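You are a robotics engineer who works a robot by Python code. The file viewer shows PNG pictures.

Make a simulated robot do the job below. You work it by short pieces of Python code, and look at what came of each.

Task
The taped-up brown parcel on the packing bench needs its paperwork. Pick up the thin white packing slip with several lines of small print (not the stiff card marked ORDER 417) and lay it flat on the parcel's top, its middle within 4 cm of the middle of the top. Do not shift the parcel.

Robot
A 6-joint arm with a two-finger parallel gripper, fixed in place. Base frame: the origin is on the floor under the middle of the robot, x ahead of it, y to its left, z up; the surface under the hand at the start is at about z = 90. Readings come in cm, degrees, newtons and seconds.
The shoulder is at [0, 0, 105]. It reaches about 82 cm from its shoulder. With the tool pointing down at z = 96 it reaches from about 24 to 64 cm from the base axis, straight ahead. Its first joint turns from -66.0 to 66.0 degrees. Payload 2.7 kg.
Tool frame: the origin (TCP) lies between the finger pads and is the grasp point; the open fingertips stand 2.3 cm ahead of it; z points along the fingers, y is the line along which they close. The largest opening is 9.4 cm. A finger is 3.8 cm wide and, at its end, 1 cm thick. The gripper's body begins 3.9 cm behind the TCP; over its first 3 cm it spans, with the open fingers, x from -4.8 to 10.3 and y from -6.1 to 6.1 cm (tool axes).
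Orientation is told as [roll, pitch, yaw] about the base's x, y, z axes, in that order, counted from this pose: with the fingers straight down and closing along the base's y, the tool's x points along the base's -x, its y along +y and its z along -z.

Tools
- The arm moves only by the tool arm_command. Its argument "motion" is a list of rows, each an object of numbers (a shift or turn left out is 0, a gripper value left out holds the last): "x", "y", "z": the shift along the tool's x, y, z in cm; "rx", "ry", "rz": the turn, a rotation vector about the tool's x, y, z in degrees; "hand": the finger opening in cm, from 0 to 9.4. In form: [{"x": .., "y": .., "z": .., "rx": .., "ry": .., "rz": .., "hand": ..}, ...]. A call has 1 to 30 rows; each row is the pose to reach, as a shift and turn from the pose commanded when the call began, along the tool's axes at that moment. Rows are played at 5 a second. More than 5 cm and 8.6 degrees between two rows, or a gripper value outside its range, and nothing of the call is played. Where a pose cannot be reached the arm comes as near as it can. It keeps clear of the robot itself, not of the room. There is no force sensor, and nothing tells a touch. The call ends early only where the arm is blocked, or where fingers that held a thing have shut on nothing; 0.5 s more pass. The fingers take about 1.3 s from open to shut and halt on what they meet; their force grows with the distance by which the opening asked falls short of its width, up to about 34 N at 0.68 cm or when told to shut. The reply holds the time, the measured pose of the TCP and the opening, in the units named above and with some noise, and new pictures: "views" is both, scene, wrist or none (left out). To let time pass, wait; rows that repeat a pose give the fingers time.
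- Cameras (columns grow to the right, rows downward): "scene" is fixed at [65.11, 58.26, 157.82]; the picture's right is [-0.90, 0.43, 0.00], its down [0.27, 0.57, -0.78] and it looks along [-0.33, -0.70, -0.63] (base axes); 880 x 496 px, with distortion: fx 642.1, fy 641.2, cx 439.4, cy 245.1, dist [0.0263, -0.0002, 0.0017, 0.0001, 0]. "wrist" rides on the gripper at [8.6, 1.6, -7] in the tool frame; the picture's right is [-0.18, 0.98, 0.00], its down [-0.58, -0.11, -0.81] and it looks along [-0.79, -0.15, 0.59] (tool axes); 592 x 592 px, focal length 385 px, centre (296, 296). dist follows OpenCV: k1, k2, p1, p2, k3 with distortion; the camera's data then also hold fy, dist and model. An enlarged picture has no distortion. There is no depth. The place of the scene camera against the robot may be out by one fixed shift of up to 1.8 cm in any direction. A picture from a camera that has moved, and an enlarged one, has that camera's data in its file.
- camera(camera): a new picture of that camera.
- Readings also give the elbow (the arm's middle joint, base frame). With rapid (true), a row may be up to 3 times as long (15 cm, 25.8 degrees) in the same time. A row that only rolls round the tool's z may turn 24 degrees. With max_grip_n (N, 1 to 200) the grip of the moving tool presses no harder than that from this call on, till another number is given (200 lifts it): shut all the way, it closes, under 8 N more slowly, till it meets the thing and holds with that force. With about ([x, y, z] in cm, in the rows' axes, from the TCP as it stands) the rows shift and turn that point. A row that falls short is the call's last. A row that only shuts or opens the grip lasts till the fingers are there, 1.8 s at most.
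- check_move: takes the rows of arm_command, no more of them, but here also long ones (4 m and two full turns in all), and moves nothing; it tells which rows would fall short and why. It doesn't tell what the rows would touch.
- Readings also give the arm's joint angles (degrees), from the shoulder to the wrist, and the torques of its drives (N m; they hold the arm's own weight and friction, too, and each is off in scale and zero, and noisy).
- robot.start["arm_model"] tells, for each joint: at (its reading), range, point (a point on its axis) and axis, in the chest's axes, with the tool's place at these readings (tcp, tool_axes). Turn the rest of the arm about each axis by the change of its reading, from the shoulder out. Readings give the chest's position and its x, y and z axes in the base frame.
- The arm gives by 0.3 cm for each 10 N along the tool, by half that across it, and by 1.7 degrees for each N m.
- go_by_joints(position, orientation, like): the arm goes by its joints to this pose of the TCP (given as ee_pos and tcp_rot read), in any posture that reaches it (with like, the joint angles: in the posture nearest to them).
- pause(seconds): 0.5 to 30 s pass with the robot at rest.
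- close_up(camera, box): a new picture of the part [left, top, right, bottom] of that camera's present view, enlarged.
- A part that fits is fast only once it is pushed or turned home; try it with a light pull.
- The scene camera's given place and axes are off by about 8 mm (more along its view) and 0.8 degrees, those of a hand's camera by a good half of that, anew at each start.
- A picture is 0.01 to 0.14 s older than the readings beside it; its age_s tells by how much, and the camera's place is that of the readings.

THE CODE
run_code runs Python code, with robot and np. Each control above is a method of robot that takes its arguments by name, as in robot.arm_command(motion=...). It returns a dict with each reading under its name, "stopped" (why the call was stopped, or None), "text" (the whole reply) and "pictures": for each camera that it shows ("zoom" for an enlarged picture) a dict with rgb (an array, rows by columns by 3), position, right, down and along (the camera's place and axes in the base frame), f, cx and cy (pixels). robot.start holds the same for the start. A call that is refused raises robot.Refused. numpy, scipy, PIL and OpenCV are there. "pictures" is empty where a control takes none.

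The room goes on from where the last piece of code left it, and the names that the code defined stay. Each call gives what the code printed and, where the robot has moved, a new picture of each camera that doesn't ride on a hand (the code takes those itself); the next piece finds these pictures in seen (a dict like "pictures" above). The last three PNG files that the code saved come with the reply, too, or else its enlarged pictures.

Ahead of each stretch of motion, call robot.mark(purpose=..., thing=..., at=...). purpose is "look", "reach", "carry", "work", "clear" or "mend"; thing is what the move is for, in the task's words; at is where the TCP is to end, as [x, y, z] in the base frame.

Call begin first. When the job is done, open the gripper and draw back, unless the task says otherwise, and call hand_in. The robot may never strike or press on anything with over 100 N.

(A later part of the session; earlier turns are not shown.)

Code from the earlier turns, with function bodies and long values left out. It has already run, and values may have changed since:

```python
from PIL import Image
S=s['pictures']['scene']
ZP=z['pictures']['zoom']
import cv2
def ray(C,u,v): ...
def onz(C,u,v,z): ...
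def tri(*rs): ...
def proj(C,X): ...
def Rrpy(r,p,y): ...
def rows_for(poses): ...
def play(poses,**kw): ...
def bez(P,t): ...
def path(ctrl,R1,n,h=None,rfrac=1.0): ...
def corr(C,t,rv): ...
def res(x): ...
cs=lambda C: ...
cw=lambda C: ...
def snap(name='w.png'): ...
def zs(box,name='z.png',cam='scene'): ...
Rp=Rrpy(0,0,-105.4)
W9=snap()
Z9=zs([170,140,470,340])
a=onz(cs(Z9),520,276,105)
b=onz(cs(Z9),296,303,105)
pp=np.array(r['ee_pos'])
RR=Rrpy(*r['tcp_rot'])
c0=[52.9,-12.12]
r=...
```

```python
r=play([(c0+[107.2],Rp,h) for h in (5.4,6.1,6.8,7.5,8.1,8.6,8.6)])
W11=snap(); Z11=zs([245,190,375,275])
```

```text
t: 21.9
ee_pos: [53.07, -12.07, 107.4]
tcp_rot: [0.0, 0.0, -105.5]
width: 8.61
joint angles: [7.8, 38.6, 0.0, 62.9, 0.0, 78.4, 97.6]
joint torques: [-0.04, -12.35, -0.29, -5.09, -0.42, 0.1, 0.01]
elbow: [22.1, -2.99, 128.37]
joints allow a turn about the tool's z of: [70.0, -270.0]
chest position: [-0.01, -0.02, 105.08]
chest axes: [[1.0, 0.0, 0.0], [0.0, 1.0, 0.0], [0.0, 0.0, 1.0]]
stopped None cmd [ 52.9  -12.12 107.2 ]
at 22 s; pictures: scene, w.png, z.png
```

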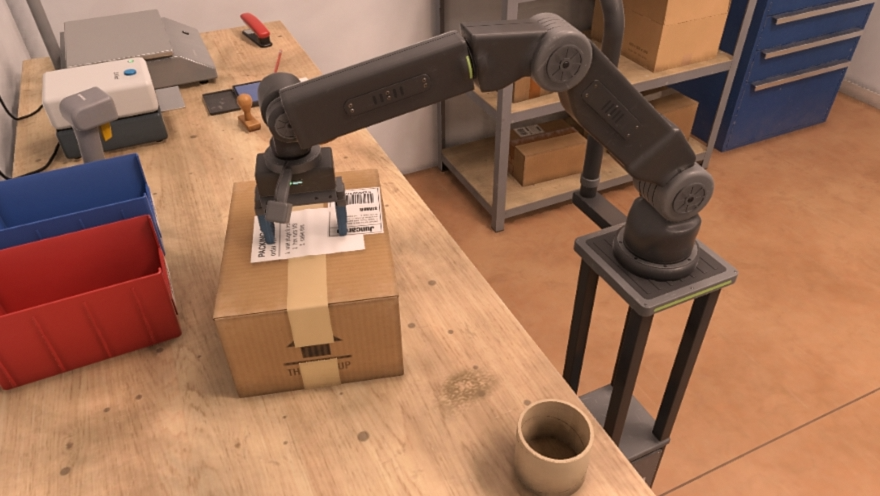

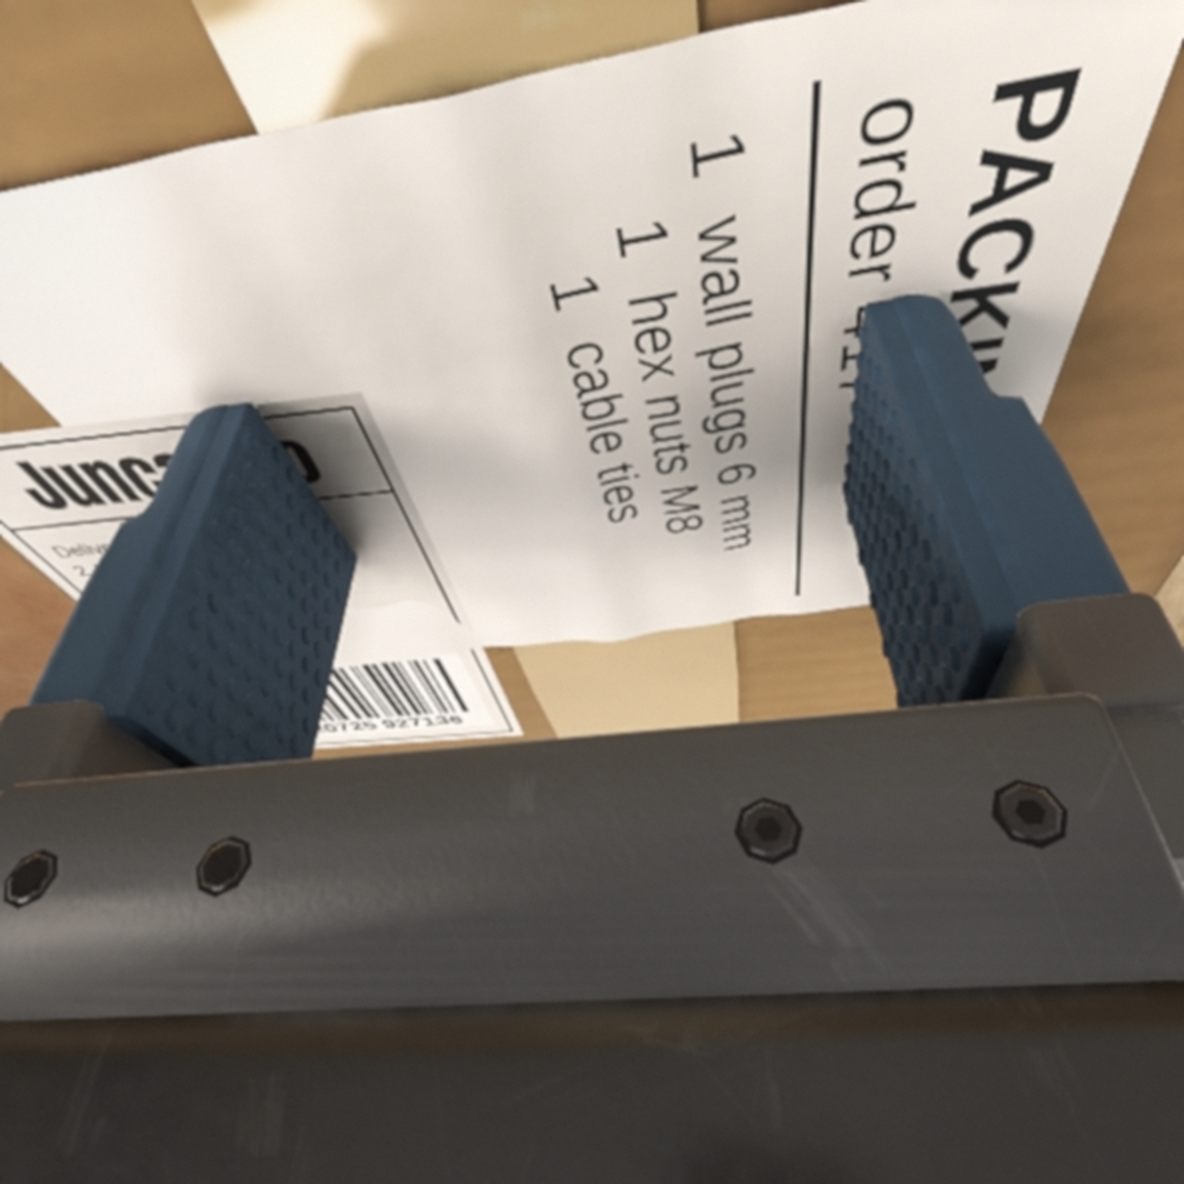

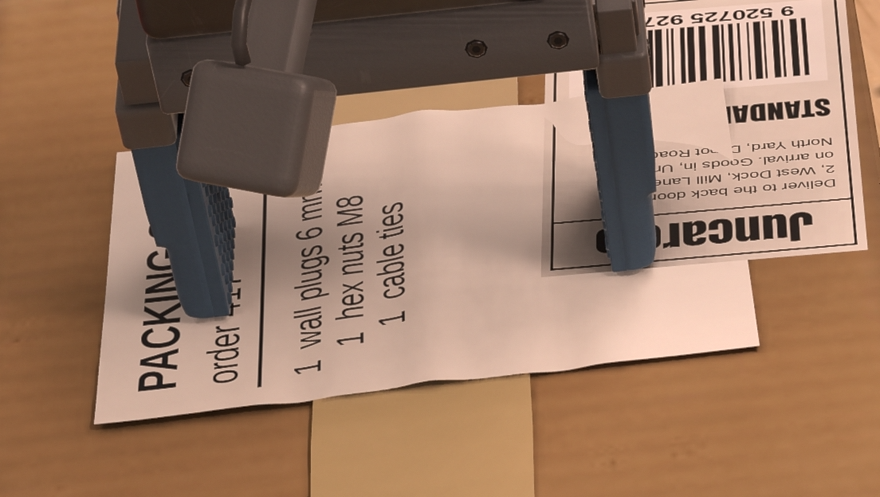

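```python
robot.mark(purpose='clear',thing='thin white packing slip',at=[52.9,-12.12,111.5])
r=play([(c0+[zz],Rp,None) for zz in (107.45,107.9,109,110.4,111.5)])
W12=snap(); Z12=zs([245,190,375,275])
```

```text
t: 23.3
ee_pos: [52.82, -12.06, 111.73]
tcp_rot: [0.0, 0.0, -105.5]
width: 8.62
joint angles: [7.7, 37.9, 0.0, 56.6, 0.0, 85.5, 97.6]
joint torques: [0.46, -14.65, -0.1, -6.85, -0.65, 0.04, -0.01]
elbow: [21.83, -3.19, 128.35]
joints allow a turn about the tool's z of: [70.0, -270.0]
chest position: [-0.01, -0.02, 105.08]
chest axes: [[1.0, 0.0, 0.0], [0.0, 1.0, 0.0], [0.0, 0.0, 1.0]]
stopped None cmd [ 52.9  -12.12 111.5 ]
at 23 s; pictures: scene, w.png, z.png
```

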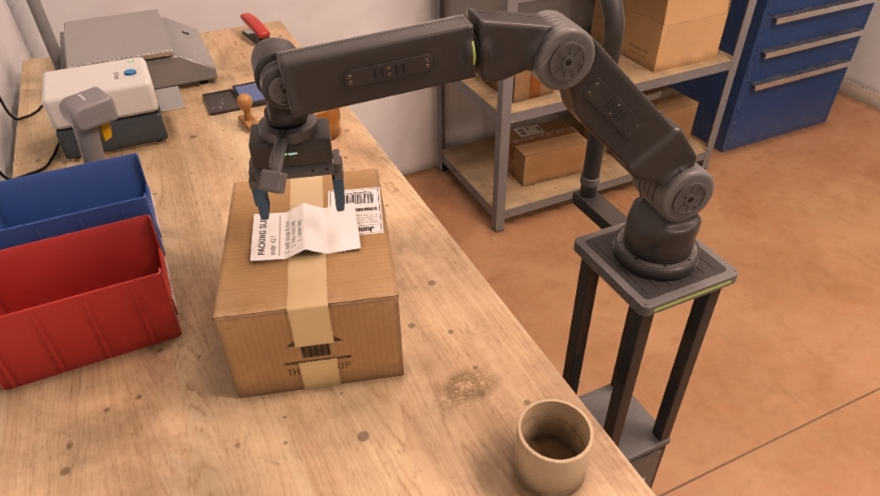

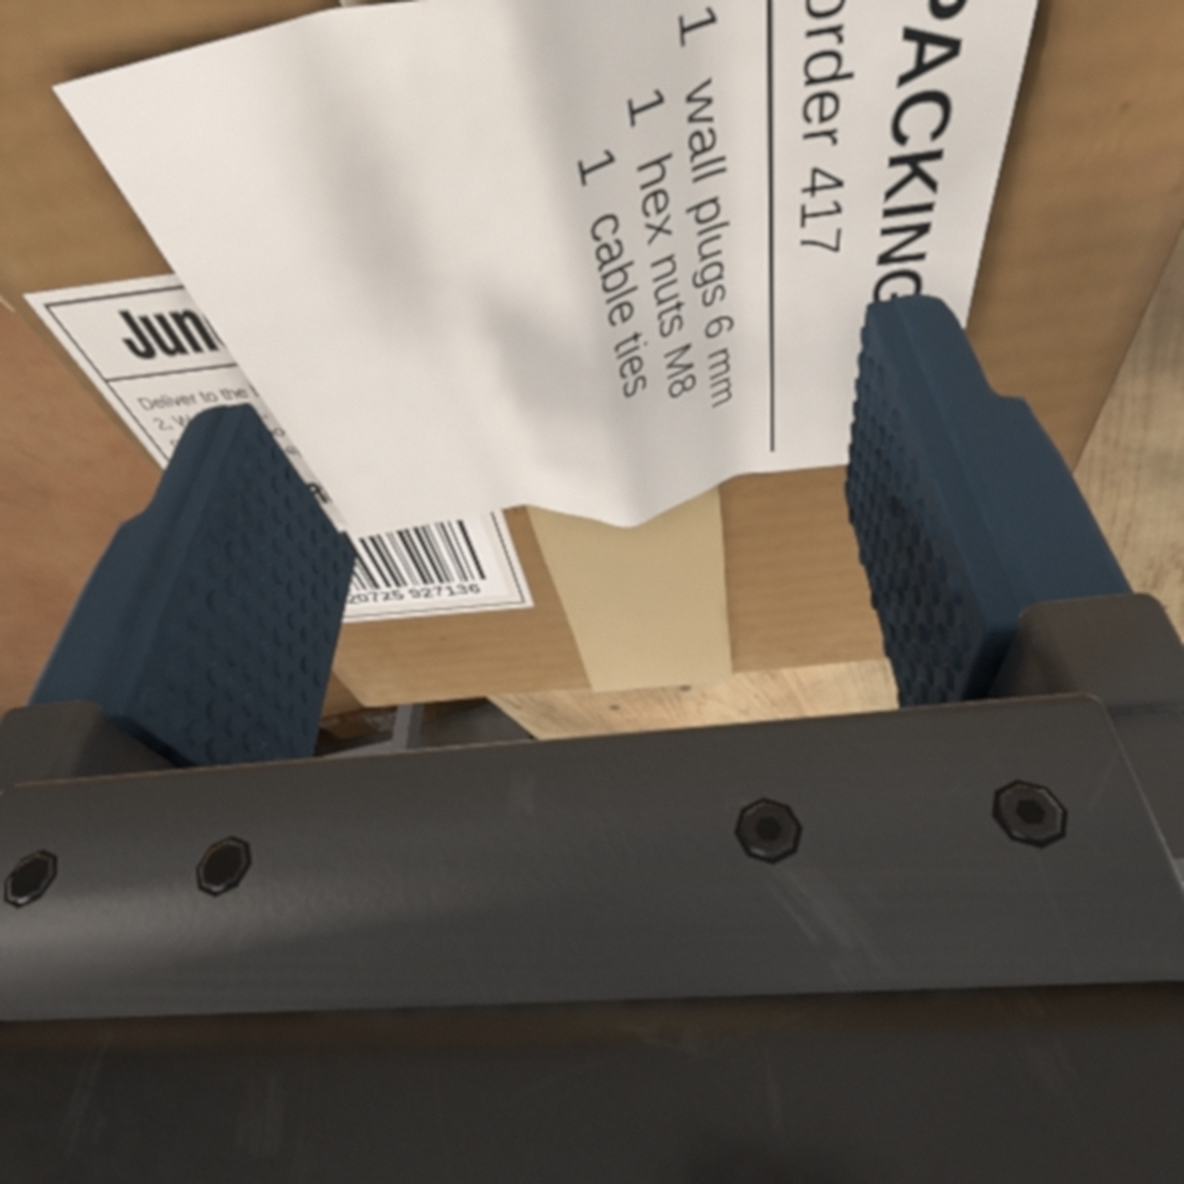

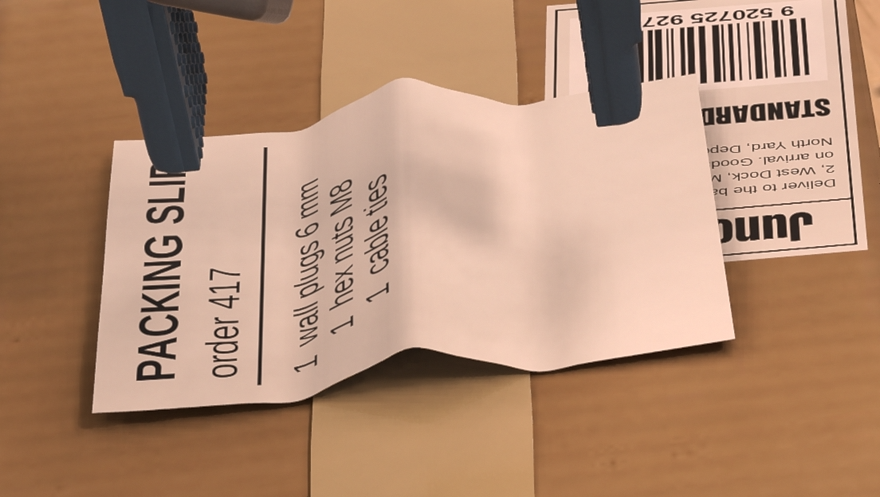

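```python
print('ridge far',tri(ray(cs(Z12),403,78),ray(cw(W12),314,263.5)))
print('corner near L',tri(ray(cs(Z12),735,339),ray(cw(W12),26,44)))
print('line end',tri(ray(cs(Z12),266,148),ray(cw(W12),386.5,225.5)))
print('foot far L',tri(ray(cs(Z12),520,105),ray(cw(W12),262,252.5)))
print('foot far R',tri(ray(cs(Z12),300,130),ray(cw(W12),373,237)))
print('label',tri(ray(cs(Z12),867,249),ray(cw(W12),12,147.5)))
cor=[onz(cs(Z12),*uv,105.4) for uv in [(92,413),(735,339),(697,74),(114,141)]]
print(cor,np.mean(cor,0),np.linalg.norm(cor[0]-cor[1]))
# height from the shift against the stretched picture
f=onz(cs(Z11),425,383,105.1)
for h in (0.5,0.8,1.0,1.2,1.5): print(h,proj(cs(Z12),f+[0,0,h]))
ZP2=zs([190,150,440,410],'zp2.png')
Image.fromarray(cv2.absdiff(ZP2['rgb'],ZP['rgb'])).save('d.png')
```

```text
ridge far (array([ 51.95, -16.56, 106.71]), [0.11, 0.11])
corner near L (array([ 47.66,  -5.23, 105.39]), [0.1, 0.1])
line end (array([ 55.28, -17.73, 104.8 ]), [0.09, 0.09])
foot far L (array([ 49.33, -16.24, 105.27]), [0.07, 0.07])
foot far R (array([ 54.4 , -18.24, 104.72]), [0.02, 0.02])
label (array([ 43.72,  -7.28, 105.17]), [0.05, 0.05])
[array([ 61.43,  -8.79, 105.4 ]), array([ 47.75,  -5.13, 105.4 ]), array([ 45.09, -15.35, 105.4 ]), array([ 58.74, -18.76, 105.4 ])] [ 53.25 -12.01 105.4 ] 14.156901908574115
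0.5 [421.9 365.6]
0.8 [420.08 355.19]
1.0 [418.87 348.22]
1.2 [417.65 341.23]
1.5 [415.81 330.71]
at 23 s; pictures: zp2.png, d.png
```

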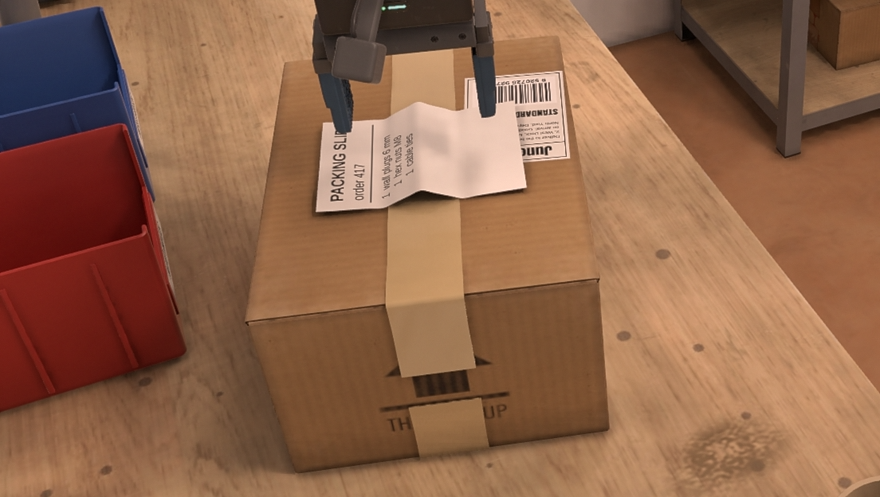

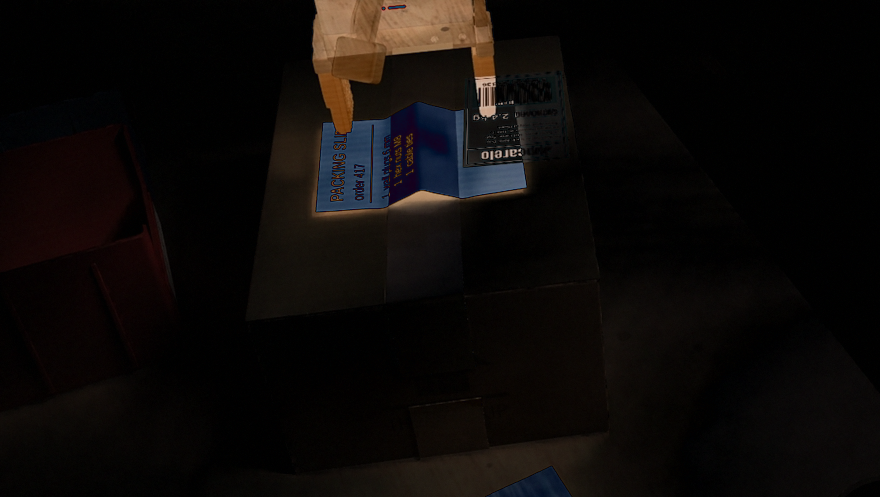

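```python
robot.mark(purpose='clear',thing='thin white packing slip',at=[43,-9.8,122])
P3=path([[51.5,-11.8,118],[43,-9.8,122]],Rp,7)
c=robot.check_move(motion=rows_for(P3))['text']; print(c)
if 'every row is in reach' in c:
    r=play(P3)
Z13=zs([245,190,375,275]); W13=snap()
S2=robot.camera(camera='scene')['pictures']['scene']
Image.fromarray(cv2.absdiff(S2['rgb'],S['rgb'])).save('d.png')
```

```text
every row is in reach
t: 25.1
ee_pos: [42.98, -9.83, 122.02]
tcp_rot: [0.0, 0.0, -105.3]
width: 8.62
joint angles: [6.5, 16.9, 0.0, 70.2, -0.1, 92.8, 98.9]
joint torques: [0.56, -10.28, -0.2, -6.64, -0.61, 0.06, -0.03]
elbow: [11.92, -1.28, 134.59]
joints allow a turn about the tool's z of: [70.0, -270.0]
chest position: [-0.01, -0.02, 105.08]
chest axes: [[1.0, 0.0, 0.0], [0.0, 1.0, 0.0], [0.0, 0.0, 1.0]]
stopped None cmd [ 43.   -9.8 122. ]
at 25 s; pictures: scene, z.png, w.png, d.png
```

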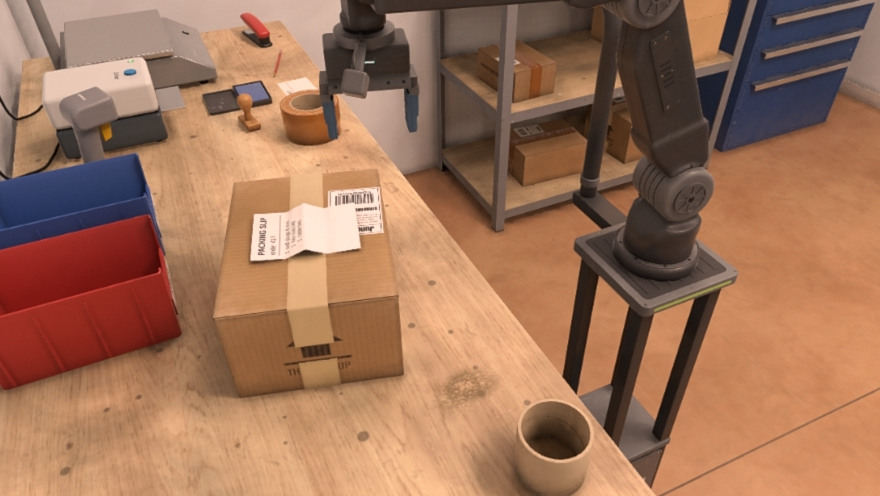

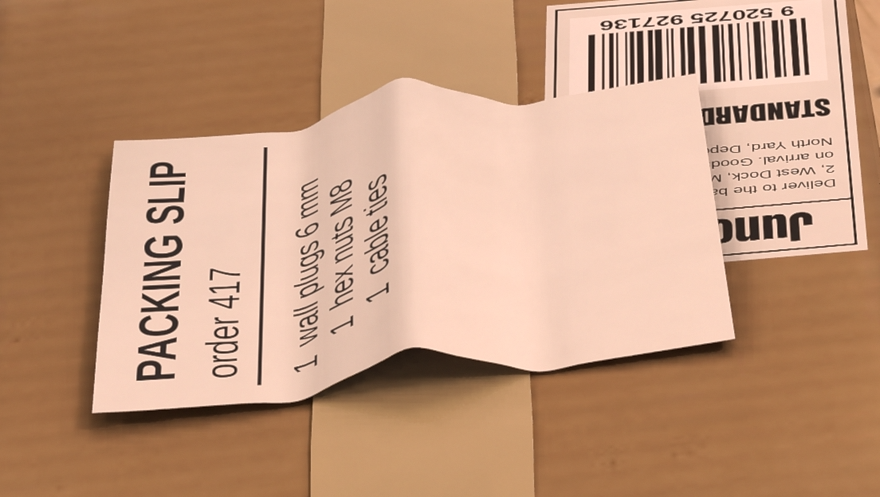

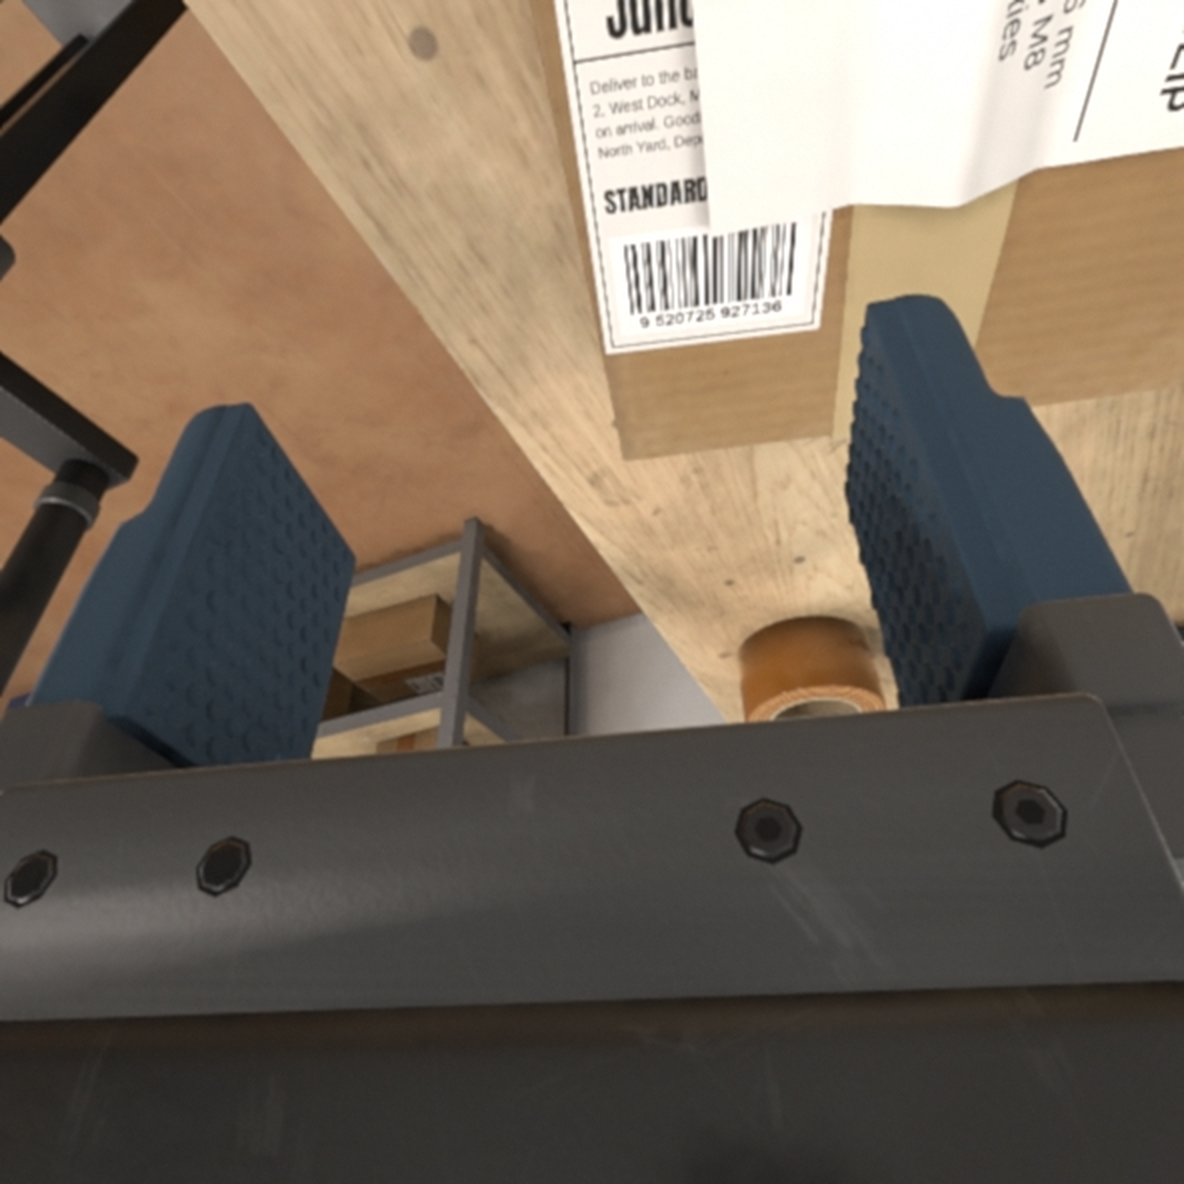

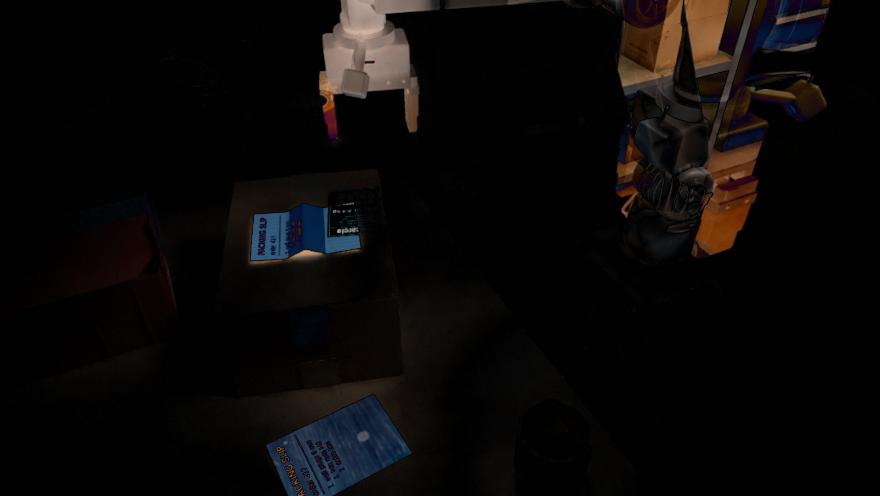

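Request:
hand_in()

```text
Handed in.
```

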